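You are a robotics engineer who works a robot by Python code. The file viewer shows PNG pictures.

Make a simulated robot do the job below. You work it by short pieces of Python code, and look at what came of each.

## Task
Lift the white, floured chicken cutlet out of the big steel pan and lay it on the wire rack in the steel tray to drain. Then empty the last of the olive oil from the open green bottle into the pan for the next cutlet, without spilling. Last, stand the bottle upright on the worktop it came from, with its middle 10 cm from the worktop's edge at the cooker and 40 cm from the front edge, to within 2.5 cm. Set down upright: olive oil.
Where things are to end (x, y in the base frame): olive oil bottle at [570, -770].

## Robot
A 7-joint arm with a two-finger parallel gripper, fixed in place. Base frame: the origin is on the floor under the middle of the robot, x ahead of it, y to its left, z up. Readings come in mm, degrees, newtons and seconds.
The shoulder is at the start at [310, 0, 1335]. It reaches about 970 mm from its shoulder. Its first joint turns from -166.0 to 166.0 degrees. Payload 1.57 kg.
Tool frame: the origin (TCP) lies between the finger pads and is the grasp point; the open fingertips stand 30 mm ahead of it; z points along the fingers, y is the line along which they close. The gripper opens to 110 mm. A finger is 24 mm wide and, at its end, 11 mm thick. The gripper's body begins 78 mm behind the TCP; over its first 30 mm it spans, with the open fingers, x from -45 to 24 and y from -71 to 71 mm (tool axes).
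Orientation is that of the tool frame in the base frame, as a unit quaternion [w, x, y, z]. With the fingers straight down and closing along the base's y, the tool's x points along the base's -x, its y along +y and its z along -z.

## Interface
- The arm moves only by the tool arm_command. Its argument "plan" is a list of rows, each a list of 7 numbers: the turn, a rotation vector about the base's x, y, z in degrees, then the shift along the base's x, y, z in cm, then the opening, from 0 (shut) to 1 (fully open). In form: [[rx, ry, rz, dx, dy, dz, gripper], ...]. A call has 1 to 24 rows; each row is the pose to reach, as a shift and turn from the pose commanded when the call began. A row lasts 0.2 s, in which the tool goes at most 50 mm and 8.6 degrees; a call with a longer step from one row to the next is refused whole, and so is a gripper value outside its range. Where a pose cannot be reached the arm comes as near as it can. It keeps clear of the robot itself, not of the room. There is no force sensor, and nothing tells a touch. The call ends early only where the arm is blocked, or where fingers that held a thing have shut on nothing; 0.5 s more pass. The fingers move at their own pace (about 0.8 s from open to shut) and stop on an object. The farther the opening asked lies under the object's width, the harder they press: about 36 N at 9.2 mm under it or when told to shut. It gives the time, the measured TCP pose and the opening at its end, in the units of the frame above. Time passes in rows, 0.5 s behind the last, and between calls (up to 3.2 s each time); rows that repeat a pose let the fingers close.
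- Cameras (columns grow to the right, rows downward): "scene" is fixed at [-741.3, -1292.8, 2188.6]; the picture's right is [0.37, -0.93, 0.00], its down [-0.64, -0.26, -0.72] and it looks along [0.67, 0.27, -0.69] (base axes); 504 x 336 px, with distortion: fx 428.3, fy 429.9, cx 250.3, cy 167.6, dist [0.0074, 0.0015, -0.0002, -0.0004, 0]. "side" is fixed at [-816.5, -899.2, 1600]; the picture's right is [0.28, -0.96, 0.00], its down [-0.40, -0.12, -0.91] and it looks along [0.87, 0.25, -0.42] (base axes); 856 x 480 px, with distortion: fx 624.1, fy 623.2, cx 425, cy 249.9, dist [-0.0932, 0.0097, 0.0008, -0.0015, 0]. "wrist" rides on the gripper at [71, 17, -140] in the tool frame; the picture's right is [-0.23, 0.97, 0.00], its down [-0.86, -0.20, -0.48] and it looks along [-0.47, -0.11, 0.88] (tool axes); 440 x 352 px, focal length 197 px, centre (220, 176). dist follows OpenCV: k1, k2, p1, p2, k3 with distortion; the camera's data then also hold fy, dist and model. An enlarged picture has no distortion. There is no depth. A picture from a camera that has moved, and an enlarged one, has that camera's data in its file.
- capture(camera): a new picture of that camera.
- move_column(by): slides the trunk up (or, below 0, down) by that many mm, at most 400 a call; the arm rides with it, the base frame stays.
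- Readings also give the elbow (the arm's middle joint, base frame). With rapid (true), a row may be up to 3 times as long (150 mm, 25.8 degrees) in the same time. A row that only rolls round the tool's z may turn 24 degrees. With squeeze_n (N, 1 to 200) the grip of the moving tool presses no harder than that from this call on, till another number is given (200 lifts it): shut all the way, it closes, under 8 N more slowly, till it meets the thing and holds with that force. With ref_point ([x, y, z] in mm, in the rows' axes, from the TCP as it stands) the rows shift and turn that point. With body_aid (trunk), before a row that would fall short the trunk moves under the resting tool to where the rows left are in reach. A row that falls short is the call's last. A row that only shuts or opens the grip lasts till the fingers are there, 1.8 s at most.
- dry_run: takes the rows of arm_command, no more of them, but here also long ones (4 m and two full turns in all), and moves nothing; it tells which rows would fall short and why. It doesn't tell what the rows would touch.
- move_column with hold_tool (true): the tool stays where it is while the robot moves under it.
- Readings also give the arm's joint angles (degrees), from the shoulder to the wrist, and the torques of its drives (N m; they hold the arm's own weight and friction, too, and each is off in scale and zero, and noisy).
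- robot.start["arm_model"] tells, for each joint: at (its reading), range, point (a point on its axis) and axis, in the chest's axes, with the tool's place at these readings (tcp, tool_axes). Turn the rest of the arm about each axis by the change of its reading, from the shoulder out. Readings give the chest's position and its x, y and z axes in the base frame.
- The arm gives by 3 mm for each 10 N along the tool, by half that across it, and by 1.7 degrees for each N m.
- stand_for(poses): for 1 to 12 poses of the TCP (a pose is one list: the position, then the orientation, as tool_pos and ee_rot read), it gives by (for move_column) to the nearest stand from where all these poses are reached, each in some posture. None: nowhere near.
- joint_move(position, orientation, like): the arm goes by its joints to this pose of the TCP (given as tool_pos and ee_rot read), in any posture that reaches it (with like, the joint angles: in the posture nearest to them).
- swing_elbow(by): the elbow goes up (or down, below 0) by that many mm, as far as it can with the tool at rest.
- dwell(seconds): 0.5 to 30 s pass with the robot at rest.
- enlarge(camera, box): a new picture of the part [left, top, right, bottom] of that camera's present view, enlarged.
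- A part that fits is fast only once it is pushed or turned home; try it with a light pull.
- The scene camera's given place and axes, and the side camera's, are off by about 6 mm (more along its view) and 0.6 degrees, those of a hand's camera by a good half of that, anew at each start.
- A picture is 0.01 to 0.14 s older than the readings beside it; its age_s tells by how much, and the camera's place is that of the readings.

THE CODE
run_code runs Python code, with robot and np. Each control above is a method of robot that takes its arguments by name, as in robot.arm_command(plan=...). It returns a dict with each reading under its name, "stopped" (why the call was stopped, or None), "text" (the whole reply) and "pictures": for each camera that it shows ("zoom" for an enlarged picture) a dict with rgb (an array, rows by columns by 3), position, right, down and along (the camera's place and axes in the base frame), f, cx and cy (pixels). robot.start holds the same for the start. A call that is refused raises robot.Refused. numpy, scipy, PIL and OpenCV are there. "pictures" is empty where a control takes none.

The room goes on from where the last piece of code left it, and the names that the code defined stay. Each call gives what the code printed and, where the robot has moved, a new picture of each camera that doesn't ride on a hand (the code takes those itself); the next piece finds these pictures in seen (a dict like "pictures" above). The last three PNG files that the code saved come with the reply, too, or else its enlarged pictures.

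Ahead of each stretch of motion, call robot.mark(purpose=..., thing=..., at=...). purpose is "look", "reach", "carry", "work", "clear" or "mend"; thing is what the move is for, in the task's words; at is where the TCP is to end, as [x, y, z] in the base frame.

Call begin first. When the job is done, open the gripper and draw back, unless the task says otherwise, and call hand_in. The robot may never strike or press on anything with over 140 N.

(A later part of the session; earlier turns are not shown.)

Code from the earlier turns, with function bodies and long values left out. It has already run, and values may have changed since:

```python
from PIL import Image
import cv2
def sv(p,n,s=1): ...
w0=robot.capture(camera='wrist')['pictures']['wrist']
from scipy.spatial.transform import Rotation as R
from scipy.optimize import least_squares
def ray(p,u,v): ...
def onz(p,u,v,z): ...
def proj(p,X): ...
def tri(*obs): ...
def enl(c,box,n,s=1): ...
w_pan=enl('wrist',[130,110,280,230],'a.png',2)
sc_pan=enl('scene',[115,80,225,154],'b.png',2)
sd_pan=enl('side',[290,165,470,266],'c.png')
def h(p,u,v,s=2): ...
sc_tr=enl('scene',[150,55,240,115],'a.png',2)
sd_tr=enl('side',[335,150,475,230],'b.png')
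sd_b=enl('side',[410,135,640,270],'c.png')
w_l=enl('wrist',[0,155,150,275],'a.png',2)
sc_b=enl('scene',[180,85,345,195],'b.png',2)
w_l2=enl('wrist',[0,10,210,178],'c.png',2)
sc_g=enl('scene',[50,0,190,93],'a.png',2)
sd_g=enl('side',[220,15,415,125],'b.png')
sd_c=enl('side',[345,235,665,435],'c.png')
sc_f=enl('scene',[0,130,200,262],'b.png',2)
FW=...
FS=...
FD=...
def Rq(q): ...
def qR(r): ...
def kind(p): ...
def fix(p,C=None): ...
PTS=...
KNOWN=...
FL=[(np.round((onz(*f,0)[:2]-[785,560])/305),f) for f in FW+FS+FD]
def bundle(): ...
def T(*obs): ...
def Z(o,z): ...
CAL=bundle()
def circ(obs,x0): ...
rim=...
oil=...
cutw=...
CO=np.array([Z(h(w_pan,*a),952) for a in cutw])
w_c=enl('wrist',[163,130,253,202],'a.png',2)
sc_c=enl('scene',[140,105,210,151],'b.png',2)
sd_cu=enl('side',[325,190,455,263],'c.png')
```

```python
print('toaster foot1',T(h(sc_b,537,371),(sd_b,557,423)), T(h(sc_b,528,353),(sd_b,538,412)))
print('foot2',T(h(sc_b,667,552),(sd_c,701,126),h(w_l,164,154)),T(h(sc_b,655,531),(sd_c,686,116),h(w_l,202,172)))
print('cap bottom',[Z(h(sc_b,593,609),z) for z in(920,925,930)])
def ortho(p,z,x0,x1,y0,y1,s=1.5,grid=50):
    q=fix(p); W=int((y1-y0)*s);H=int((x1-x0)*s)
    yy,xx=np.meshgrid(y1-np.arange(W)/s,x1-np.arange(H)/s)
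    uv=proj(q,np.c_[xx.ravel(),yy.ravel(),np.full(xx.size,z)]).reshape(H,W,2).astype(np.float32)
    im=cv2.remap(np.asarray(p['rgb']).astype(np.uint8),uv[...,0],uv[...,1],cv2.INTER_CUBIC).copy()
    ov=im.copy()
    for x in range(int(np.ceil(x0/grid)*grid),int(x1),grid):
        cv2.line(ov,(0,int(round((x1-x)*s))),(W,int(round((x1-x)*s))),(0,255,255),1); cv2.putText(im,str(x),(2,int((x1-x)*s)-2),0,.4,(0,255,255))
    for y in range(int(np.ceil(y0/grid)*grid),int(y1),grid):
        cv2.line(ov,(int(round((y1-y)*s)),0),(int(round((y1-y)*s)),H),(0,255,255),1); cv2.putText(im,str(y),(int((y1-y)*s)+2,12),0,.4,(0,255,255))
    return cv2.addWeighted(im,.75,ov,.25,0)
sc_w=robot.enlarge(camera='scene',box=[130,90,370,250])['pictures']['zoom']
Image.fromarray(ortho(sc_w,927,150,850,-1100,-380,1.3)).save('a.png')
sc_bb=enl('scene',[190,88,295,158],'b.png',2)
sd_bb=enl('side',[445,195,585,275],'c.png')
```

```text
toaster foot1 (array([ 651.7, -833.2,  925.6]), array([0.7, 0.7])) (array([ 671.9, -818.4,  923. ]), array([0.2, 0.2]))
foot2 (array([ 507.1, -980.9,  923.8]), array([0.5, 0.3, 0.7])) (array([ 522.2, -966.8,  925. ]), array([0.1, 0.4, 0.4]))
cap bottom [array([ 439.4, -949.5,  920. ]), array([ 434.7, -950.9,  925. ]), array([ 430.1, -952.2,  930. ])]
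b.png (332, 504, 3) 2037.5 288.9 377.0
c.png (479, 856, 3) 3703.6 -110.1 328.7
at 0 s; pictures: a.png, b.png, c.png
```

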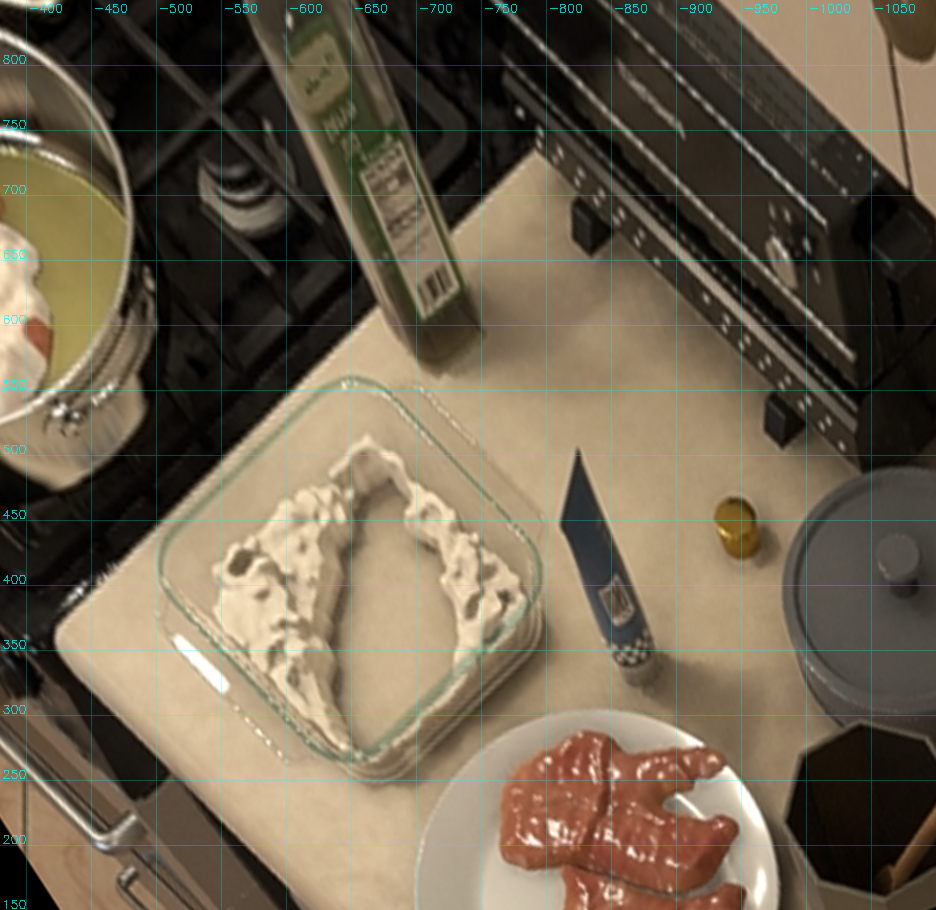

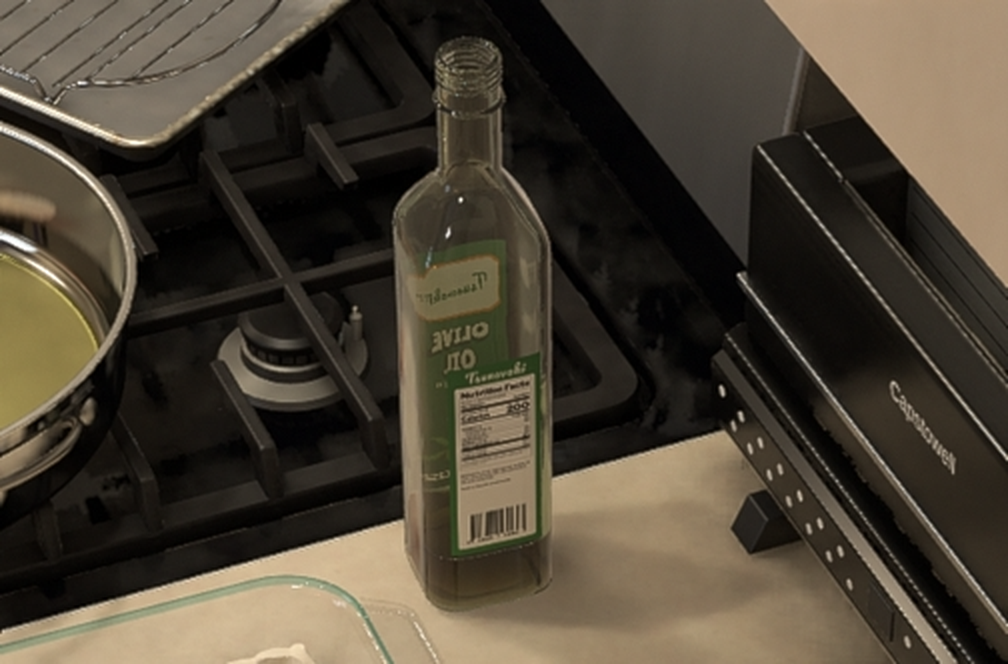

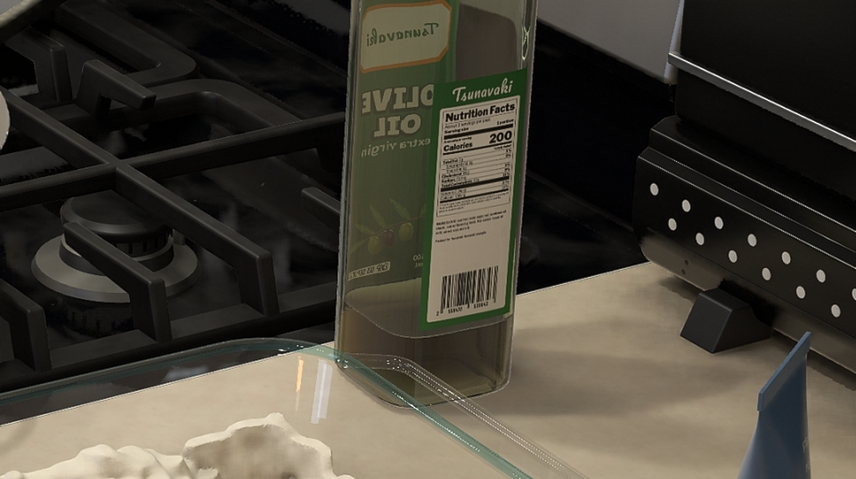

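```python
L=[T(h(sc_bb,*a),(sd_bb,*b)) for a,b in [((455,391),(444,110)),((534,376),(520,96)),((459,549),(427,321)),((536,532),(505,304))]]
for l in L: print(l)
for i,(a,b) in enumerate([((455,391),(534,376)),((459,549),(536,532))]):
    z=(L[2*i][0][2]+L[2*i+1][0][2])/2; d=Z(h(sc_bb,*b),z)-Z(h(sc_bb,*a),z); print(d,np.degrees(np.arctan2(d[1],d[0])))
for i,(a,b) in enumerate([((444,110),(520,96)),((427,321),(505,304))]):
    z=(L[2*i][0][2]+L[2*i+1][0][2])/2; d=Z((sd_bb,*b),z)-Z((sd_bb,*a),z); print(d,np.degrees(np.arctan2(d[1],d[0])))
S0=robot.start['pictures']['scene'];D0=robot.start['pictures']['side']
K0=np.array([358,-419.]); eu=np.array([.7071,.7071]); ev=np.array([.7071,-.7071])
def uv(X): X=np.array(X,float); return np.r_[(X[:2]-K0)@eu,(X[:2]-K0)@ev,X[2]]
k=T((S0,311,111),(D0,786,9)); print('cupboard knob',k,uv(k[0]))
k=T(h(sc_b,543,112),(sd_b,548,150)); print('toaster top corner',k,uv(k[0]))
print('bottle',uv([598.7,-717,1211]),'pan',uv([579,-385,1012]),'target',uv([570,-770,924]),'tube',uv([366,-877,1070]),'rack',uv([938,-322,960]))
k=T((S0,129,76),(D0,298,173)); print('handle end',k,uv(k[0]))
k=T((S0,216,11),(D0,427,90)); print('backguard top left',k,uv(k[0]))
sd_up=enl('side',[280,0,856,200],'a.png')
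sc_up=enl('scene',[170,0,400,153],'b.png',2)
sc_m=enl('scene',[197,80,281,136],'c.png',2)
```

```text
(array([ 561.4, -724.2, 1059.5]), array([0.4, 0.4]))
(array([ 585.7, -751.7, 1058.7]), array([0.4, 0.4]))
(array([ 562.9, -723.1,  966.1]), array([0.3, 0.3]))
(array([ 586.5, -751.7,  966.7]), array([0.5, 0.5]))
[ 22.8 -28.7   0. ] -51.46106263201323
[ 24.2 -28.5   0. ] -49.67284589102278
[ 23.3 -27.    0. ] -49.25421734826096
[ 25.2 -28.3   0. ] -48.36252963519816
cupboard knob (array([  121.2, -1117.1,  1558.1]), array([0.1, 0.1])) [-661.1  326.1 1558.1]
toaster top corner (array([ 723. , -805.7, 1106.3]), array([0.3, 0.3])) [ -15.4  531.5 1106.3]
bottle [ -40.5  380.9 1211. ] pan [ 180.3  132.2 1012. ] target [-98.3 398.1 924. ] tube [-318.2  329.5 1070. ] rack [478.7 341.5 960. ]
handle end (array([ 791.7,  -33.8, 1028.3]), array([0.2, 0.2])) [ 579.1   34.3 1028.3]
backguard top left (array([1314.3, -286. , 1192.3]), array([0.2, 0.2])) [ 770.2  582.2 1192.3]
a.png (479, 856, 3) 875.9 207.3 379.3
b.png (332, 504, 3) 933.1 176.4 363.2
c.png (332, 504, 3) 2546.1 319.0 518.6
at 0 s; pictures: a.png, b.png, c.png
```

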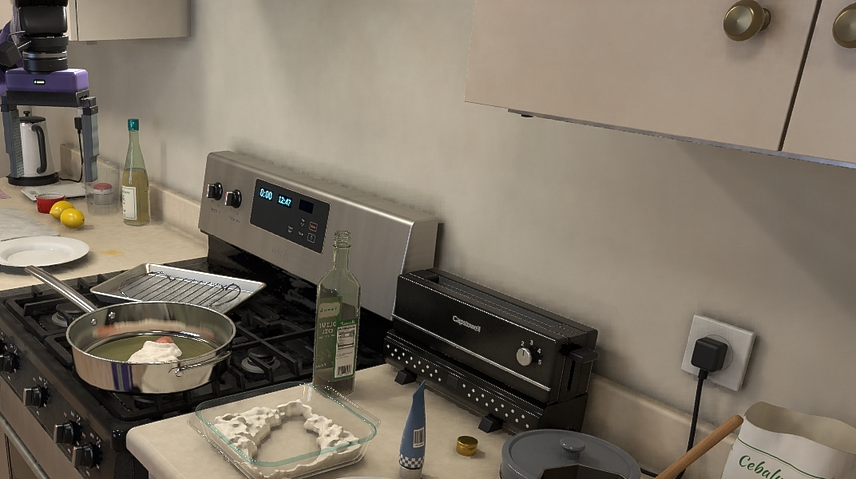

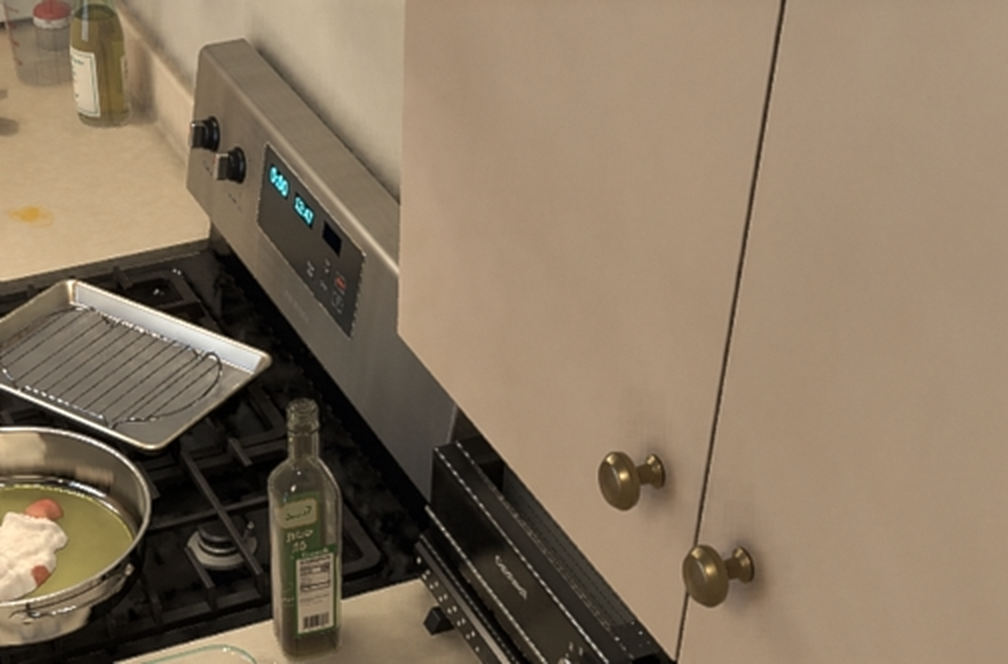

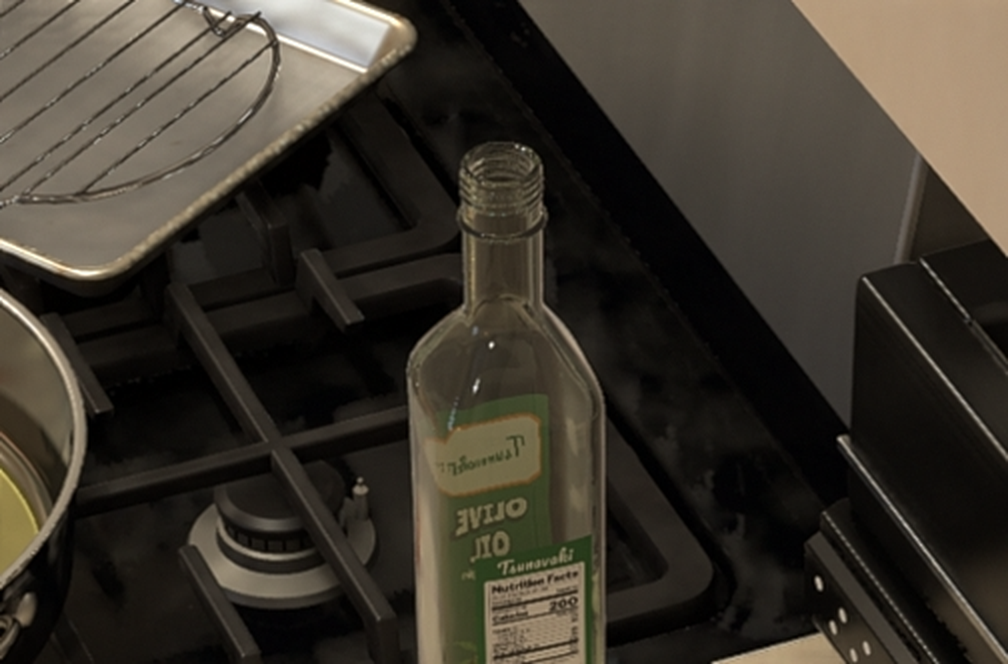

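```python
k=T(h(sc_up,398,333),(sd_up,465,101)); print('cupboard corner',k,uv(k[0]))
m=cv2.moments(CO[:,:2].astype(np.float32)); print('centroid',m['m10']/m['m00'],m['m01']/m['m00'],np.degrees(.5*np.arctan2(2*m['mu11'],m['mu20']-m['mu02'])))
Rz=lambda a:R.from_euler('z',a,degrees=True)
RD=Rq([0,0,1,0])
cur=[np.array([401.5,-301.6,1348.8]),RD]
def rows_of(poses):
    return [list(map(float,np.r_[np.degrees((r*cur[1].inv()).as_rotvec()),(np.array(p)-cur[0])/10,g])) for p,r,g in poses]
def Rside(az,up=1,pitch=0,roll=0):
    a=np.radians(az); t=np.radians(pitch)
    z=np.array([np.cos(a)*np.cos(t),np.sin(a)*np.cos(t),-np.sin(t)]); x=up*np.array([np.cos(a)*np.sin(t),np.sin(a)*np.sin(t),np.cos(t)])
    return R.from_rotvec(-np.radians(roll)*np.array([np.cos(a),np.sin(a),0]))*R.from_matrix(np.c_[x,np.cross(z,x),z])
print(Rside(-49.5,1,0,90).apply([1,0,0]))
B=np.array([598.7,-717,1075]); dB=np.array([np.cos(np.radians(-49.5)),np.sin(np.radians(-49.5)),0])
for yaw,up in((80,1),(-100,-1)):
    P=[([580,-387,1060],RD,1),([580,-387,978],RD,1),([580,-387,1090],RD,1),([938,-322,1090],Rz(yaw)*RD,1),([938,-322,995],Rz(yaw)*RD,1),([938,-322,1100],Rz(yaw)*RD,1),
       (B-120*dB+[0,0,30],Rside(-49.5,up),1),(B,Rside(-49.5,up),1),(B+[0,0,120],Rside(-49.5,up),1),([470,-490,1150],Rside(-49.5,up,0,60),1),([470,-480,1100],Rside(-49.5,up,0,100),1),([500,-450,1130],Rside(-49.5,up,0,140),1)]
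    r=robot.dry_run(plan=rows_of(P)); print(yaw,up,r)
```

```text
cupboard corner (array([ 384.5, -887.5, 1451.7]), array([0.6, 0.6])) [-312.5  350.  1451.7]
centroid 578.0126131091808 -384.1310099859763 -0.42593727529275993
[0.8 0.6 0. ]
80 1 {'stopped': None, 'text': 'would fall short: row 7, 8, 9, 10, 11, 12 (row 7: joint 5 at its end (1 is at the shoulder); short by 172.0 mm and 37.0 degrees; another posture of the arm reaches the last pose; with body_aid the robot looks for a place from which the rows are in reach)', 'would fall short': 'row 7, 8, 9, 10, 11, 12 (row 7: joint 5 at its end (1 is at the shoulder); short by 172.0 mm and 37.0 degrees; another posture of the arm reaches the last pose; with body_aid the robot looks for a place from which the rows are in reach)', 'pictures': {}}
-100 -1 {'stopped': None, 'text': 'would fall short: row 4, 5, 6, 7, 8, 9, 10, 11, 12 (row 4: joint 7 at its end (1 is at the shoulder); short by 121.0 mm and 33.0 degrees; another posture of the arm reaches the last pose; with body_aid the robot looks for a place from which the rows are in reach)', 'would fall short': 'row 4, 5, 6, 7, 8, 9, 10, 11, 12 (row 4: joint 7 at its end (1 is at the shoulder); short by 121.0 mm and 33.0 degrees; another posture of the arm reaches the last pose; with body_aid the robot looks for a place from which the rows are in reach)', 'pictures': {}}
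at 0 s; pictures: scene, side
```

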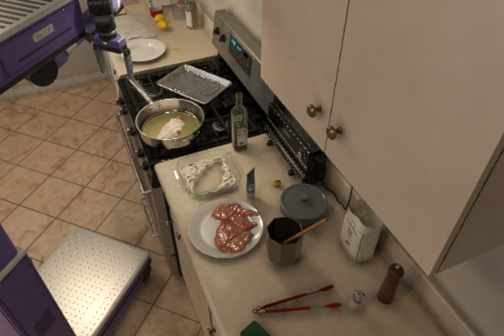

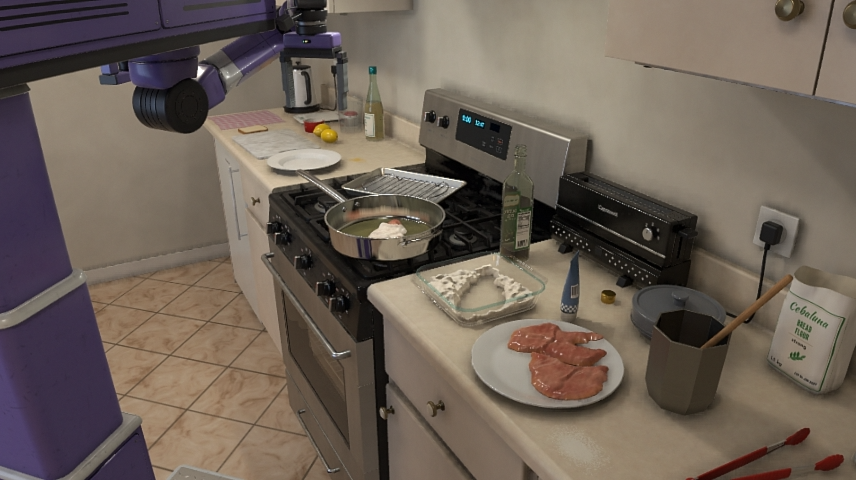

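```python
AM=robot.start['arm_model']; Q0=np.array(AM['at']); LIM=np.array(AM['range']); PP=np.array(AM['point']); AX=np.array(AM['axis']); AX/=np.linalg.norm(AX,axis=1)[:,None]
CH=np.array([310.2,0,1334.1])
def rod(a,t):
    K=np.array([[0,-a[2],a[1]],[a[2],0,-a[0]],[-a[1],a[0],0]]); return np.eye(3)+np.sin(t)*K+(1-np.cos(t))*K@K
def fk(q,ch=None):
    ch=CH if ch is None else ch
    M=np.eye(3);t=ch.copy();ps=[];ax=[]
    for i in range(7):
        ps.append(M@PP[i]+t);ax.append(M@AX[i])
        r=rod(AX[i],np.radians(q[i]-Q0[i])); t=t+M@(PP[i]-r@PP[i]); M=M@r
    return M@np.array(AM['tcp'])+t, M@np.array(AM['tool_axes']).T, np.array(ps),np.array(ax)
def ik(p,r,q,ch=None,it=60,null=0.):
    q=np.array(q,float); Rm=r.as_matrix()
    for k in range(it):
        t,M,ps,ax=fk(q,ch)
        e=np.r_[(np.array(p)-t)/300,R.from_matrix(Rm@M.T).as_rotvec()]
        if np.linalg.norm(e)<1e-4 and k>2: break
        J=np.r_[np.cross(ax,t-ps).T/300,ax.T]
        Ji=J.T@np.linalg.inv(J@J.T+1e-3*np.eye(6))
        dq=Ji@e
        if null and k<3:
            x=(q-LIM.mean(1))/(np.ptp(LIM,axis=1)/2); dq+=(np.eye(7)-Ji@J)@(-null*x**5)
        dq*=min(1,.3/max(1e-9,abs(dq).max()))
        q=np.clip(q+np.degrees(dq),LIM[:,0],LIM[:,1])
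    return q,np.linalg.norm(e)
def track(P,q,ch=None,null=.03,pr=True):
    t,M,_,_=fk(q,ch); p0=t;r0=R.from_matrix(M);out=[]
    for p,r,*_ in P:
        p=np.array(p,float); rv=(r*r0.inv()).as_rotvec(); n=int(max(np.linalg.norm(p-p0)/25,np.linalg.norm(rv)/.08))+1
        for s in np.linspace(0,1,n+1)[1:]: q,e=ik(p0+(p-p0)*s,R.from_rotvec(rv*s)*r0,q,ch,20,null)
        p0,r0=p,r; ps=fk(q,ch)[2]; out.append((q,e))
        if pr: print(p,q,'err %.3f'%e,'elb',ps[3],'wr',ps[5])
    return out
P1=[([580,-387,1060],RD,1),([580,-387,978],RD,1),([580,-387,1090],RD,1),([938,-322,1090],Rz(77)*RD,1),([938,-322,995],Rz(77)*RD,1),([938,-322,1100],Rz(77)*RD,1)]
o=track(P1,Q0); qrack=o[-1][0]
rng=np.random.default_rng(0)
for up in(1,-1):
    sol=[]
    for i in range(80):
        q,e=ik(B,Rside(-49.5,up),rng.uniform(LIM[:,0],LIM[:,1]))
        if e<1e-3: sol.append(np.r_[q,fk(q)[2][3]])
    sol=np.array(sol); print(up); print(sol[np.lexsort((sol[:,0],sol[:,1]>0))].round())
```

```text
[ 580. -387. 1060.] [  3.9  86.   91.8 110.6  94.3  89.7  65.4] err 0.000 elb [ 686.6  -63.6 1307.6] wr [ 580. -387. 1303.]
[ 580. -387.  978.] [  4.3  80.6 100.  108.  102.   83.6  66.2] err 0.000 elb [ 681.2  -65.  1266.7] wr [ 580. -387. 1221.]
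[ 580. -387. 1090.] [  4.   90.1  90.5 110.9  90.   89.5  65.2] err 0.000 elb [ 687.6  -63.9 1335.9] wr [ 580. -387. 1333.]
[ 938. -322. 1090.] [ 9.5 90.6 92.7 37.5 87.5 88.9 56. ] err 0.000 elb [ 679.5 -100.2 1337.8] wr [ 938. -322. 1333.]
[ 938. -322.  995.] [11.9 83.1 94.5 32.2 89.9 81.8 58.6] err 0.000 elb [ 672.  -114.8 1286.3] wr [ 938. -322. 1238.]
[ 938. -322. 1100.] [ 9.6 91.3 92.2 37.5 87.5 89.8 56. ] err 0.000 elb [ 679.5 -100.3 1342.6] wr [ 938. -322. 1343.]
1
[[-140.  -77.  -64.   78. -164.   75. -118.  571. -262. 1236.]
 [-136.  -84.  -54.   78.    8.  -77.   53.  561. -282. 1273.]
 [-128.  -33. -141.   78. -125.   43.  -70.  433. -195. 1029.]
 [-127.  -32. -144.   78.   55.  -42.  111.  427. -195. 1027.]
 [ -79.  -33.  140.   78.   61.  -18.  141.  288. -231. 1030.]
 [ -76.  -34.  134.   78. -120.   15.  -35.  277. -236. 1035.]
 [ -72.  -37.  126.   78.   56.  -12.  154.  261. -245. 1044.]
 [ -71.  -84.   54.   78.  124.   41.  154.  219. -367. 1273.]
 [ -71.  -84.   54.   78.  -56.  -41.  -26.  219. -367. 1273.]
 [ -68.  -41.  118.   78.   45.   -8.  171.  244. -255. 1057.]
 [ -68.  -41.  118.   78.   44.   -8.  172.  243. -256. 1058.]
 [ -67.  -42.  115.   78. -144.    7.    2.  237. -260. 1063.]
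 [ -67.  -43.  113.   78.   31.   -7. -172.  234. -262. 1066.]
 [ -66.  -45.  110.   78. -164.    6.   25.  228. -267. 1072.]
 [ -64.  -48.  105.   78.  164.    6.   62.  217. -275. 1085.]
 [ -64.  -48.  105.   78.  164.    6.   62.  217. -275. 1085.]
 [ -63.  -53.   96.   78.  130.   10.  103.  203. -291. 1110.]
 [ -63.  -55.   94.   78.  -53.  -11.  -72.  200. -295. 1116.]
 [  35.   63.   97.   78.   30.  -69.   77.  564. -227. 1160.]
 [  39.   75.  113.   78.   19.  -74.   64.  573. -255. 1223.]
 [  40.   77.  116.   78. -164.   75. -118.  571. -262. 1236.]
 [  42.   39.   59.   78.   49.  -51.  102.  480. -195. 1052.]
 [  53.   32.   37.   78. -125.   43.  -69.  430. -195. 1028.]
 [  54.   31.   35.   78. -124.   42.  -68.  424. -196. 1026.]
 [  58.   30.   29.   78. -123.   40.  -66.  413. -197. 1023.]
 [  60.   30.   26.   78.   57.  -39.  115.  407. -198. 1021.]
 [  84.   28.  -12.   78. -118.   27.  -53.  340. -212. 1017.]
 [  84.   28.  -12.   78.   62.  -27.  128.  339. -212. 1017.]
 [  97.   31.  -33.   78.   62.  -20.  136.  303. -225. 1025.]
 [  97.   95. -147.   78.  -46.  -55.  -11.  282. -382. 1336.]
 [ 103.   33.  -43.   78.   61.  -17.  143.  283. -234. 1032.]
 [ 104.   34.  -45.   78.   60.  -16.  145.  278. -236. 1035.]
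 [ 105.   35.  -46.   78.   60.  -15.  146.  276. -237. 1036.]
 [ 108.   85. -128.   78.  125.   42.  156.  224. -369. 1281.]
 [ 109.   38.  -56.   78. -126.   11.  -23.  257. -247. 1047.]
 [ 110.   39.  -58.   78.   52.  -10.  161.  252. -250. 1050.]
 [ 111.   39.  -59.   78. -130.   10.  -17.  250. -251. 1052.]
 [ 111.   40.  -60.   78. -131.    9.  -14.  248. -252. 1053.]
 [ 111.   40.  -60.   78. -132.    9.  -14.  248. -253. 1053.]
 [ 112.   41.  -62.   78.   44.   -8.  172.  243. -256. 1057.]
 [ 112.   41.  -62.   78.   44.   -8.  172.  243. -256. 1057.]
 [ 113.   43.  -67.   78.   31.   -7. -172.  234. -262. 1066.]
 [ 113.   43.  -67.   78.   31.   -7. -172.  234. -262. 1066.]
 [ 113.   43.  -67.   78.   31.   -7. -172.  234. -262. 1066.]
 [ 114.   44.  -70.   78. -163.    6.   24.  228. -266. 1072.]
 [ 114.   45.  -70.   78. -164.    6.   25.  228. -267. 1072.]
 [ 114.   45.  -70.   78. -164.    6.   25.  228. -267. 1072.]
 [ 115.   45.  -71.   78.   11.   -6. -148.  226. -268. 1075.]
 [ 115.   45.  -71.   78.   10.   -6. -148.  226. -268. 1075.]
 [ 116.   47.  -75.   78.  -12.   -6. -123.  218. -274. 1084.]
 [ 116.   48.  -75.   78.  164.    6.   62.  217. -276. 1085.]
 [ 116.   48.  -75.   78.  164.    6.   62.  217. -276. 1085.]
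 [ 117.   53.  -84.   78.  -49.   -9.  -78.  203. -291. 1109.]
 [ 117.   60.  -92.   78.  -60.  -15.  -59.  192. -309. 1140.]]
-1
[[-145.  -57.  -91.   78.   35.  -65.  -96.  551. -214. 1129.]
 [-140.  -77.  -64.   78. -164.   75.   62.  571. -262. 1236.]
 [-140.  -77.  -64.   78. -164.   75.   62.  571. -262. 1236.]
 [-140.  -77.  -64.   78. -164.   75.   62.  571. -262. 1236.]
 [ -81.  -32.  144.   78.   62.  -19.  -42.  296. -228. 1027.]
 [ -73.  -36.  128.   78.   57.  -13.  -28.  265. -243. 1042.]
 [ -72.  -37.  126.   78.   56.  -12.  -25.  260. -245. 1045.]
 [ -71.  -84.   54.   78.  124.   41.  -26.  219. -367. 1273.]
 [ -71.  -84.   54.   78.  124.   41.  -26.  219. -367. 1273.]
 [ -71.  -84.   55.   78.  124.   40.  -26.  217. -366. 1271.]
 [ -71.  -38.  124.   78.   54.  -11.  -22.  256. -248. 1048.]
 [ -67.  -43.  113.   78. -149.    7. -172.  234. -262. 1066.]
 [ -65.  -45.  109.   78.    8.   -6.   34.  225. -269. 1075.]
 [ -65.  -46.  108.   78.    5.   -6.   38.  224. -270. 1077.]
 [ -64.  -48.  105.   78.  164.    6. -118.  217. -275. 1085.]
 [ -64.  -48.  105.   78.  164.    6. -118.  217. -275. 1085.]
 [ -64.  -48.  104.   78.  -23.   -6.   70.  215. -278. 1089.]
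 [ -64.  -48.  104.   78.  -23.   -6.   70.  215. -278. 1089.]
 [ -64.  -49.  103.   78.  154.    6. -107.  214. -279. 1090.]
 [ -64.  -50.  101.   78.  146.    7.  -97.  211. -282. 1095.]
 [ -63.  -52.   98.   78.  -44.   -8.   95.  206. -287. 1103.]
 [ -63.  -61.   86.   78.  -61.  -17.  124.  191. -312. 1148.]
 [ -63.  -59.   89.   78.  -59.  -14.  119.  194. -306. 1136.]
 [ -63.  -57.   91.   78.  122.   13.  -64.  196. -302. 1128.]
 [  35.   61.   94.   78. -148.   68.   80.  560. -221. 1147.]
 [  36.   48.   76.   78.   42.  -59.  -87.  521. -201. 1086.]
 [  37.   46.   72.   78.   44.  -57.  -85.  511. -199. 1077.]
 [  37.   45.   71.   78.   44.  -57.  -85.  510. -199. 1076.]
 [  40.   77.  116.   78. -164.   75.   62.  571. -262. 1236.]
 [  43.   83.  125.   78.    9.  -77. -126.  562. -281. 1270.]
 [  47.   35.   48.   78.   52.  -47.  -73.  454. -194. 1038.]
 [  51.   33.   39.   78.   54.  -43.  -70.  434. -195. 1029.]
 [  57.   30.   29.   78.   57.  -40.  -66.  414. -197. 1023.]
 [  60.   30.   26.   78. -123.   39.  115.  407. -198. 1021.]
 [  86.   29.  -15.   78.   62.  -26.  -52.  335. -214. 1018.]
 [  87.   29.  -17.   78.   62.  -26.  -51.  331. -215. 1018.]
 [  96.   31.  -31.   78.   62.  -21.  -44.  305. -224. 1024.]
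 [  97.   95. -147.   78.  -46.  -55.  169.  282. -382. 1336.]
 [ 100.   32.  -38.   78.   62.  -18.  -40.  292. -229. 1029.]
 [ 110.   39.  -58.   78.   52.  -10.  -19.  253. -249. 1050.]
 [ 111.   39.  -59.   78.   50.  -10.  -17.  250. -251. 1052.]
 [ 112.   41.  -62.   78.   45.   -8.   -9.  244. -255. 1057.]
 [ 113.   43.  -67.   78. -149.    7. -172.  234. -262. 1065.]
 [ 113.   43.  -67.   78. -149.    7. -172.  234. -262. 1065.]
 [ 114.   75. -113.   78.  119.   31.  -36.  196. -349. 1224.]
 [ 114.   43.  -67.   78.   28.   -6.   11.  233. -263. 1067.]
 [ 114.   45.  -70.   78. -164.    6. -155.  228. -267. 1072.]
 [ 114.   45.  -70.   78. -164.    6. -155.  228. -267. 1072.]
 [ 114.   73. -110.   78.  -61.  -29.  141.  192. -343. 1211.]
 [ 115.   71. -107.   78.  118.   27.  -41.  191. -339. 1201.]
 [ 115.   46.  -73.   78.   -2.   -6.   46.  222. -272. 1079.]
 [ 116.   48.  -75.   78.  164.    6. -118.  217. -276. 1085.]
 [ 117.   53.  -83.   78.  132.    9.  -80.  204. -290. 1108.]]
at 0 s; pictures: none, as the robot has not moved
```

```python
AZ=-139.5
dB=np.array([np.cos(np.radians(AZ)),np.sin(np.radians(AZ)),0])
print(Rside(AZ,1,0,-90).apply([1,0,0]))
P2=[(B-130*dB+[0,0,10],Rside(AZ),1),(B,Rside(AZ),1),(B+[0,0,100],Rside(AZ),1),([660,-520,1170],Rside(AZ,1,0,-60),1),([670,-491,1100],Rside(AZ,1,0,-100),1),([645,-460,1135],Rside(AZ,1,0,-145),1),([660,-520,1170],Rside(AZ,1,0,-60),1),([570,-770,1150],Rside(AZ),1),([570,-770,1075],Rside(AZ),1),(np.array([570,-770,1085])-130*dB,Rside(AZ),1)]
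o=track(P2,qrack)
print(robot.dry_run(plan=rows_of(P1+P2))['text'])
```

```text
[-0.6  0.8 -0. ]
[ 697.6 -632.6 1085. ] [ 37.2  69.6  52.5   7.   37.6  94.4 107.1] err 0.216 elb [ 582.6 -245.  1224.2] wr [ 835.8 -440.8 1108. ]
[ 598.7 -717.  1075. ] [ 47.5  68.5  54.5   7.   32.9  84.9 108.4] err 0.194 elb [ 532.3 -288.1 1216. ] wr [ 745.  -524.1 1093.4]
[ 598.7 -717.  1175. ] [ 47.1  75.8  56.6   7.   32.4  85.9 100.6] err 0.100 elb [ 541.6 -296.1 1262.1] wr [ 764.5 -540.4 1180.8]
[ 660. -520. 1170.] [164.  116.1 114.8   2.   90.6 115.  172. ] err 4.350 elb [ -36.2  -62.7 1488.7] wr [-318.1 -168.3 1648.1]
[ 670. -491. 1100.] [-157.1  -14.9  147.    28.8  164.  -115.    32.8] err 3.105 elb [436.2 -30.7 974.4] wr [635.1 -38.1 698.1]
[ 645. -460. 1135.] [-152.4   -4.9  147.    54.3  164.  -115.    74.5] err 2.951 elb [376.  -11.  957.5] wr [644.2   4.1 748.2]
[ 660. -520. 1170.] [-145.6   -7.9  147.    58.   164.  -115.    -2.8] err 2.972 elb [390.6 -29.9 961.4] wr [679.8 -51.5 783. ]
[ 570. -770. 1150.] [-150.5  -56.9  147.     2.   164.  -115.   -65.7] err 3.649 elb [ 612.9 -147.6 1153.2] wr [ 843.  -294.2  949.4]
[ 570. -770. 1075.] [-110.    -1.6  147.    60.7  164.   -74.4  -20. ] err 2.861 elb [343.6 -32.3 954.4] wr [ 566.5 -203.6  762.3]
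[ 668.9 -685.6 1085. ] [-130.8  -12.6  147.    32.2  164.  -110.8  -27.2] err 3.200 elb [400.  -72.7 969.6] wr [ 584.2 -162.5  697.6]
would fall short: row 7, 8, 9, 10, 11, 12, 13, 14, 15, 16 (row 7: the arm is stretched; short by 141.0 mm and 37.0 degrees; no clear posture reaches the last pose from here; with body_aid the robot looks for a place from which the rows are in reach)
at 0 s; pictures: scene, side
```

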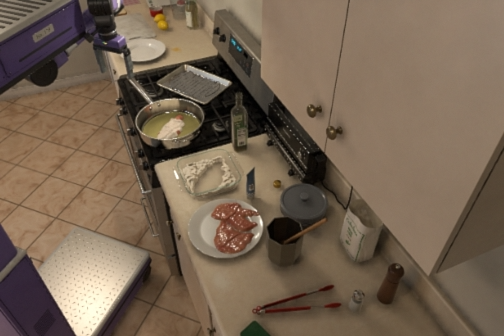

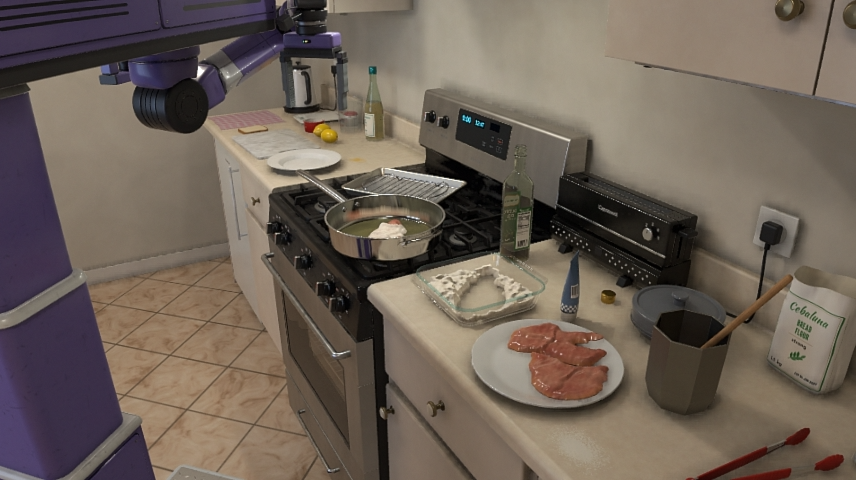

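```python
AZ=-49.5
def dv(a): return np.array([np.cos(np.radians(a)),np.sin(np.radians(a)),0])
dB=dv(AZ); PAN=np.array([579,-385,0.])
qg,_=ik(B,Rside(AZ),[39,75,113,78,19,-74,64])
for az in(-49.5,-65,-80):
    m=dv(az+90); print(az)
    P2=[(B+[0,0,100],Rside(AZ),1),(PAN-170*m+[0,0,1160],Rside(az,1,0,60),1),(PAN-135*m+[0,0,1100],Rside(az,1,0,100),1),(PAN-80*m+[0,0,1140],Rside(az,1,0,145),1),(PAN-170*m+[0,0,1160],Rside(az,1,0,60),1),([570,-770,1150],Rside(AZ),1),([570,-770,1075],Rside(AZ),1),(np.array([570,-770,1085])-130*dB,Rside(AZ),1)]
    o=track(P2,qg)
```

```text
-49.5
[ 598.7 -717.  1175. ] [ 35.   82.  105.7  88.   11.7 -76.3  73.7] err 0.000 elb [ 596.9 -245.5 1272.1] wr [ 440.9 -532.2 1175. ]
[ 449.7 -495.4 1160. ] [  18.7   49.3  104.7  133.3   43.1 -100.9   48.3] err 0.000 elb [ 565.9 -125.3 1079. ] wr [ 291.9 -310.6 1160. ]
[ 476.3 -472.7 1100. ] [ -2.4  35.2 115.6 130.6  53.4 -81.8  10.3] err 0.000 elb [ 517.5  -25.3 1013.8] wr [ 318.5 -287.9 1100. ]
[ 518.2 -437.  1140. ] [-19.8  30.4 117.3 139.5  47.5 -71.7 -22.9] err 0.000 elb [488.7  29.1 997.2] wr [ 360.4 -252.2 1140. ]
[ 449.7 -495.4 1160. ] [ 14.9  37.4 100.5 133.3  48.3 -91.3  57.7] err 0.000 elb [ 518.7  -93.7 1027.7] wr [ 291.9 -310.6 1160. ]
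[ 570. -770. 1150.] [ 44.   65.   84.3  73.6  26.3 -67.2  88. ] err 0.000 elb [ 533.3 -268.1 1177.4] wr [ 412.2 -585.2 1150. ]
[ 570. -770. 1075.] [ 46.6  60.1  86.2  64.9  33.4 -63.7  79.8] err 0.000 elb [ 510.  -267.1 1147.1] wr [ 412.2 -585.2 1075. ]
[ 485.6 -671.1 1085. ] [ 36.9  52.   91.3  94.   37.7 -81.4  91.5] err 0.000 elb [ 526.9 -210.5 1099.8] wr [ 327.7 -486.4 1085. ]
-65
[ 598.7 -717.  1175. ] [ 35.   82.  105.7  88.   11.7 -76.3  73.7] err 0.000 elb [ 596.9 -245.5 1272.1] wr [ 440.9 -532.2 1175. ]
[ 424.9 -456.8 1160. ] [  3.6  52.5 117.4 144.5  41.6 -86.2  46.5] err 0.000 elb [ 599.1  -51.5 1089.1] wr [ 322.2 -236.6 1160. ]
[ 456.6 -442.1 1100. ] [-17.1  44.5 128.8 138.9  49.3 -66.8   5.7] err 0.000 elb [ 557.9   45.6 1046.3] wr [ 354.  -221.8 1100. ]
[ 506.5 -418.8 1140. ] [-32.3  41.7 124.5 144.6  36.1 -55.  -26.5] err 0.000 elb [ 527.5  101.2 1036. ] wr [ 403.8 -198.6 1140. ]
[ 424.9 -456.8 1160. ] [  3.4  52.3 117.4 144.5  41.6 -86.1  46.7] err 0.000 elb [ 598.4  -50.8 1088. ] wr [ 322.2 -236.6 1160. ]
[ 570. -770. 1150.] [ 43.9  71.7  94.2  73.6  19.7 -70.2  80.5] err 0.000 elb [ 543.8 -277.6 1213. ] wr [ 412.2 -585.2 1150. ]
[ 570. -770. 1075.] [ 46.8  65.8  95.8  64.9  26.6 -66.9  73.7] err 0.000 elb [ 519.4 -277.9 1175.1] wr [ 412.2 -585.2 1075. ]
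[ 485.6 -671.1 1085. ] [ 37.8  60.   99.2  94.   31.1 -86.5  84. ] err 0.000 elb [ 545.4 -230.1 1139.4] wr [ 327.7 -486.4 1085. ]
-80
[ 598.7 -717.  1175. ] [ 35.   82.  105.7  88.   11.7 -76.3  73.7] err 0.000 elb [ 596.9 -245.5 1272.1] wr [ 440.9 -532.2 1175. ]
[ 411.6 -414.5 1160. ] [-15.2  58.5 127.7 147.   40.  -62.8  43.7] err 0.152 elb [ 619.8   53.5 1116. ] wr [ 381.4 -188.5 1140.6]
[ 446.1 -408.4 1100. ] [-35.6  49.7 135.1 142.7  43.5 -39.9   7. ] err 0.000 elb [ 547.7  137.9 1067.7] wr [ 403.9 -169.1 1100. ]
[ 500.2 -398.9 1140. ] [-43.7  48.6 124.2 144.9  18.5 -31.3 -19.9] err 0.000 elb [ 528.1  165.5 1066.6] wr [ 458.  -159.6 1140. ]
[ 411.6 -414.5 1160. ] [-12.9  61.  128.  147.   41.  -65.1  40.7] err 0.150 elb [ 630.7   43.3 1129.9] wr [ 381.6 -188.7 1140.9]
[ 570. -770. 1150.] [ 44.1  73.8  97.1  73.6  17.7 -70.9  78.2] err 0.000 elb [ 545.5 -280.8 1224.2] wr [ 412.2 -585.2 1150. ]
[ 570. -770. 1075.] [ 47.   67.5  98.7  64.9  24.6 -67.7  71.8] err 0.000 elb [ 521.  -281.4 1183.7] wr [ 412.2 -585.2 1075. ]
[ 485.6 -671.1 1085. ] [ 38.3  62.4 101.5  94.   29.  -87.8  81.8] err 0.000 elb [ 549.1 -236.3 1151.6] wr [ 327.7 -486.4 1085. ]
at 0 s; pictures: none, as the robot has not moved
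```

```python
from scipy.ndimage import gaussian_filter1d
from scipy.spatial.transform import Slerp
last=dict(robot.start); grip=[1.0]
def path(W,v=40,w=7,blend=.9,ramp=2.5,g=None,start=None):
    st=start or cur
    Ps=[np.array(st[0],float)]+[np.array(a[0],float) for a in W]; Rs=[st[1]]+[a[1] for a in W]
    d=[max(np.linalg.norm(Ps[i+1]-Ps[i])/(W[i][2] if len(W[i])>2 else v),np.degrees((Rs[i+1]*Rs[i].inv()).magnitude())/w,1e-3) for i in range(len(W))]
    s=np.r_[0,np.cumsum(d)]; ss=np.linspace(0,s[-1],600)
    P=np.array([np.interp(ss,s,np.array(Ps)[:,k]) for k in range(3)]).T
    Q=Slerp(s,R.concatenate(Rs))(ss).as_quat()
    for i in range(1,len(Q)):
        if Q[i]@Q[i-1]<0: Q[i]*=-1
    X=np.c_[P,Q]
    if blend and len(W)>1:
        Xp=np.r_[2*X[0]-X[:0:-1],X,2*X[-1]-X[-2::-1]]
        X=gaussian_filter1d(Xp,blend/(ss[1]),axis=0)[599:1199]
    n=int(np.ceil(s[-1]+ramp-.5)); t=np.arange(n)+.5
    vel=np.minimum(1,np.minimum(t,n-t)/ramp); c=np.cumsum(vel)/vel.sum()*s[-1]
    Y=np.array([np.interp(c,ss,X[:,k]) for k in range(7)]).T
    return [(y[:3],R.from_quat(y[3:]),grip[0] if g is None else g) for y in Y]
def show(r):
    global last; last=r
    print({k:r[k] for k in('stopped','clock','tool_pos','ee_rot','finger_gap','joint angles','joint torques','elbow','chest position') if k in r})
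def go(poses,**kw):
    for i in range(0,len(poses),24):
        c=poses[i:i+24]; r=robot.arm_command(plan=rows_of(c),**kw)
        cur[0],cur[1]=np.array(c[-1][0],float),c[-1][1]; grip[0]=c[-1][2]; show(r)
        if r['stopped'] or np.linalg.norm(np.array(r['tool_pos'])-cur[0])>12: print('!!',r['text']); raise RuntimeError('stopped')
    return r
ps=path([([578,-387,1130],RD),([578,-387,1025],RD)],v=42)
print(len(ps),robot.dry_run(plan=rows_of(ps))['text'])
robot.mark(purpose='reach',thing='floured chicken cutlet',at=[578,-387,978])
go(ps)
w1=robot.capture(camera='wrist')['pictures']['wrist']; sv(w1,'a.png',2)
w1z=enl('wrist',[110,50,330,226],'b.png',2)
sc1=enl('scene',[115,75,225,149],'c.png',2)
```

```text
12 every row is in reach
{'stopped': None, 'clock': 3.5, 'tool_pos': [578.0, -385.8, 1025.4], 'ee_rot': [-0.001, 0.0, 1.0, 0.0], 'finger_gap': 110.3, 'joint angles': [3.9, 83.8, 95.2, 110.5, 97.6, 87.3, 65.1], 'joint torques': [-0.25, 20.24, -10.53, 1.1, 0.0, 0.03, -0.43], 'elbow': [684.4, -63.1, 1291.5], 'chest position': [310.3, -0.1, 1334.6]}
b.png (352, 440, 3) 393.3 220.0 252.0
c.png (332, 504, 3) 1927.2 612.8 414.8
at 4 s; pictures: scene, side, a.png, b.png, c.png
```

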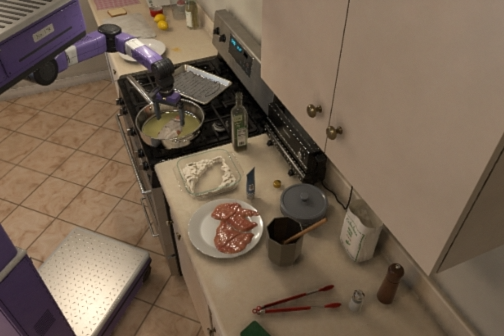

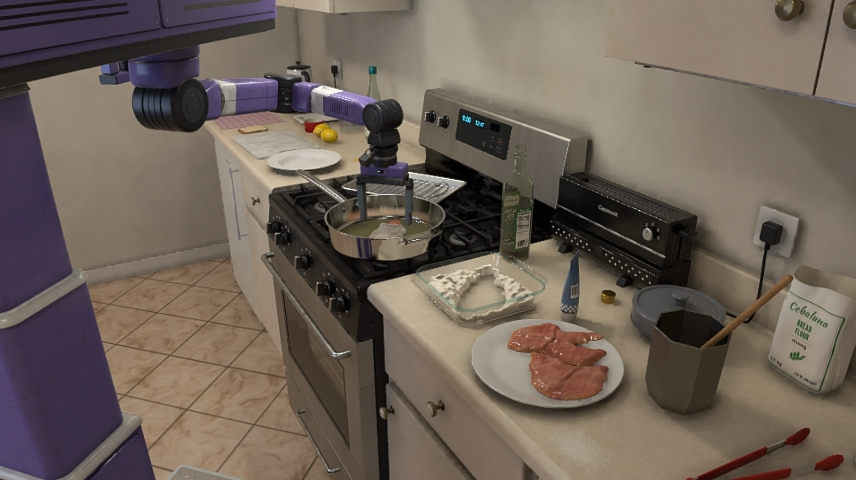

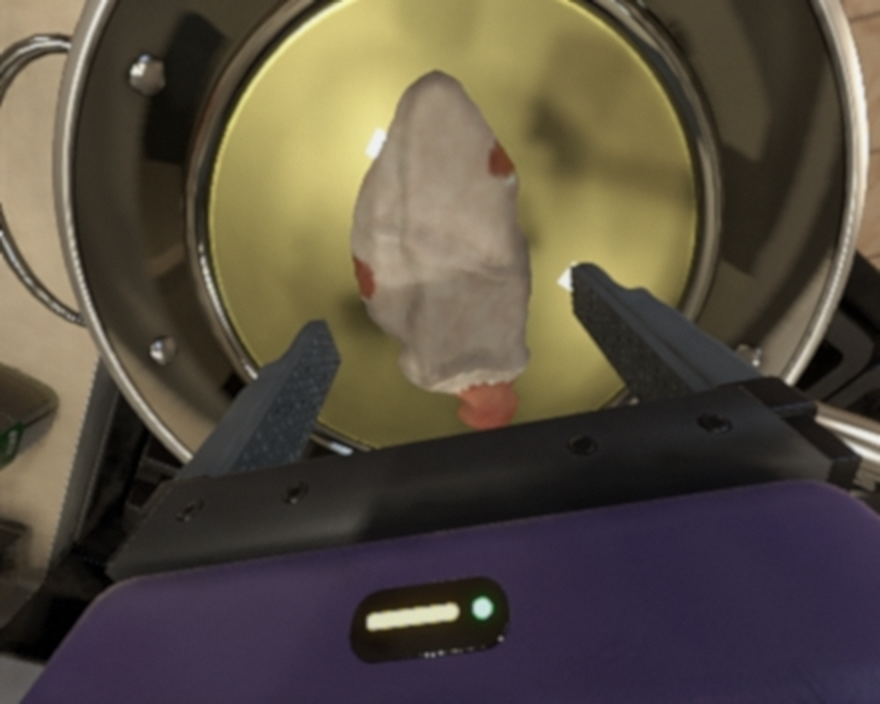

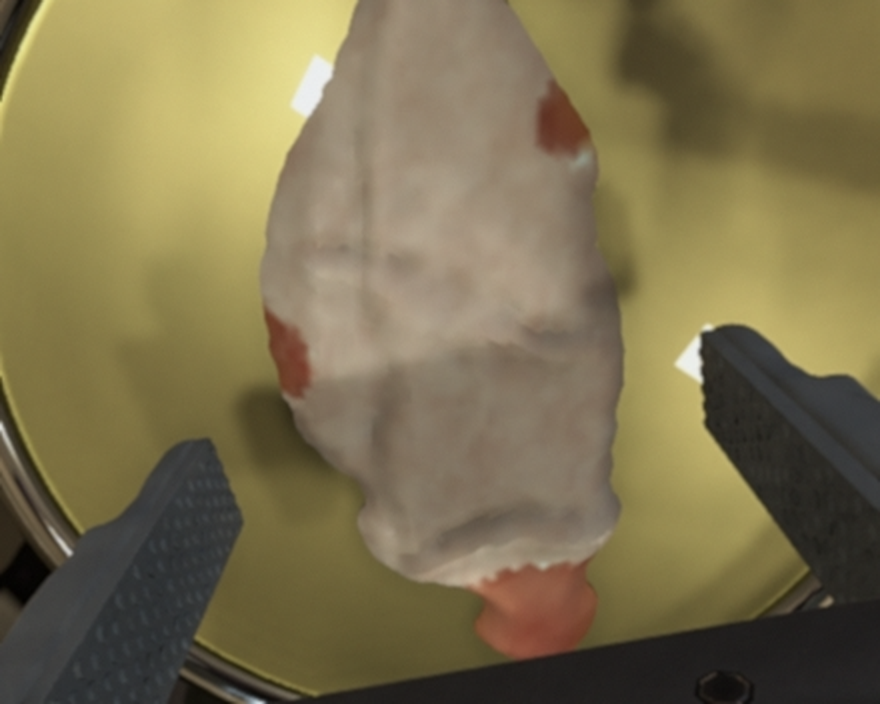

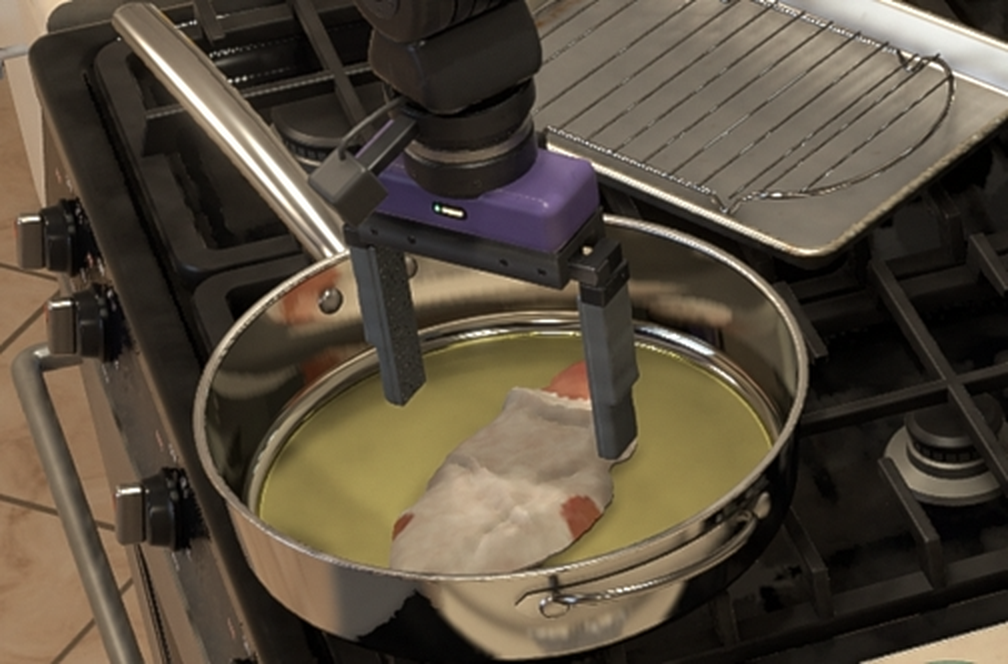

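```python
sd1=enl('side',[315,160,455,240],'a.png')
for p,s in((sc1,2),(sd1,1),(w1z,2)):
    print(((proj(fix(p),[[578+dx,-385.8+dy,995.4] for dy in(55.5,-55.5) for dx in(-12,12)])+.5)*s-.5).tolist())
PTS.update({'led1':[h(w1,482,608),h(sc1,437,208)],
'p1a':[h(w_c,260,315),h(w1z,266,308),h(sc_c,545,437)],
'p1b':[h(w_c,293,392),h(w1z,302,397),h(sc_c,568,367)],
'p2':[h(w_c,507,180),h(w1z,562,122),h(sc_c,268,412)],
'pk1':[h(w_c,449,563),h(w1z,468,587),h(sc_c,596,221)],
'pk2':[h(w_c,570,537),h(w1z,589,559),h(sc_c,497,195)],
'hr':[h(w_pan,198,194),h(w1,147,74)],
'tip':[h(w_c,399,55),h(w1,436,71)]})
KNOWN+=[([578,-385.8+56,995.4],h(sc1,414,393)),([578,-385.8-56,995.4],h(sc1,609,443))]
CAL=bundle()
oil1=[h(w1,*a) for a in [(209,230),(698,230),(240,90),(660,85),(255,365),(370,447),(310,17),(600,13)]]
oil2=[h(w_c,*a) for a in [(11,290),(863,330),(180,5),(660,5),(200,620),(720,590)]]+[h(sc_c,*a) for a in [(520,105),(860,285),(42,385),(200,180),(750,178)]]+[(sd_cu,*a) for a in [(420,187),(200,222),(640,227)]]
print(circ(oil1+oil2,[580,-380,950,125]))
c1=[h(w1z,*a) for a in [(262,270),(266,310),(272,355),(282,395),(297,430),(325,462),(357,485),(597,170),(597,240),(617,290),(624,370),(616,440),(612,480),(620,520)]]
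for c in c1: print(Z(c,951))
```

```text
a.png (479, 856, 3) 3711.9 666.9 537.9
[[400.9966658366716, 402.88449410933646], [424.85114646968304, 376.3533090389747], [594.6856754798021, 452.50756400238237], [617.2894533183922, 425.1655793363581]]
[[301.1024861505318, 363.11356520864854], [321.10121254828675, 343.02333871177694], [546.5049804024549, 389.7183363668296], [563.6367877269212, 368.92337996836824]]
[[697.7082721044724, 333.1702709784402], [704.8928711670944, 432.48963813669064], [215.2355025352079, 436.9733683469804], [249.80487265999994, 524.1917733453645]]
[[0.1, 0.44, 0.29, -1.02, -2.72, 3.0], [-0.02, -0.17, 0.2, -1.81, -4.03, 8.62], [-0.15, 0.23, -0.29, -3.67, -1.07, 2.8]] [791.3 563.7  -0.  304.9] 25.809048062704676
riv1 [ 631.6 -248.6  994.5] [0.3 0.2 0.1]
riv2 [ 670.2 -270.3  996. ] [0.5 0.4 0.1]
led [ 378.1 -295.  1459.7] [0.6 0.4 0.5]
scr1 [ 380.3 -254.7 1435.2] [0.2 0.2]
scr2 [ 380.4 -276.  1435.3] [0.1 0.1]
scr3 [ 379.3 -327.4 1435.5] [0.6 0.4 0.8]
scr4 [ 378.9 -347.9 1435.9] [0.6 0.3 0.7]
mouth [ 599.4 -715.1 1211.5] [1.  1.5 0.6]
cap [ 438.2 -946.6  944.7] [0.7 0.6 0.2]
tubetip [ 367.5 -874.9 1070.3] [0.3 0.3]
rackw [1040.4 -246.   967.4] [0.1 0.1]
rackw2 [1002.1 -428.6  968. ] [0. 0.]
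rackw3 [1024.9 -348.4  958.6] [0.3 0.3]
patch [ 562.  -429.2  956.6] [0. 0.]
knob2 [ 151.5 -624.8  782.3] [1.4 0.8 0.7]
capC [ 618.4 -905.2 1074. ] [0.5 0.5 1. ]
led1 [ 554.4 -379.5 1136.5] [0.9 0.9]
p1a [ 550.5 -431.9  949.8] [0.6 0.2 0.8]
p1b [ 574.4 -427.8  958.5] [0.3 0.3 0.2]
p2 [ 523.1 -347.7  954.9] [0.3 0.3 0.1]
pk1 [ 648.7 -397.1  954.6] [0.7 0.3 0.5]
pk2 [ 650.5 -357.5  949.9] [1.5 0.9 2.4]
hr [ 464.9 -469.8  994.5] [0. 0.]
tip [ 481.3 -369.6  950.5] [0.3 0.3]
(array([ 575.9, -383.7,  951.4,  129.7]), array([-0.3,  2.3,  0.2, -0.6,  3.1,  3.9, -1.2,  0.4, -0.5,  2.6, -0.5, -0.8, -3.3, -4.1,  1.9,  2.8, -0.5,  1. , -3.9,  1.1, -1.8, -1.7]))
[ 540.5 -429.5  951. ]
[ 550.8 -431.9  951. ]
[ 563.1 -434.4  951. ]
[ 574.9 -435.4  951. ]
[ 586.2 -434.5  951. ]
[ 597.9 -429.6  951. ]
[ 607.4 -422.4  951. ]
[ 535.7 -340.3  951. ]
[ 552.4 -342.4  951. ]
[ 566.4 -338.9  951. ]
[ 589.  -339.6  951. ]
[ 609.9 -344.3  951. ]
[ 622.8 -347.   951. ]
[ 637.2 -346.2  951. ]
at 4 s; pictures: a.png
```

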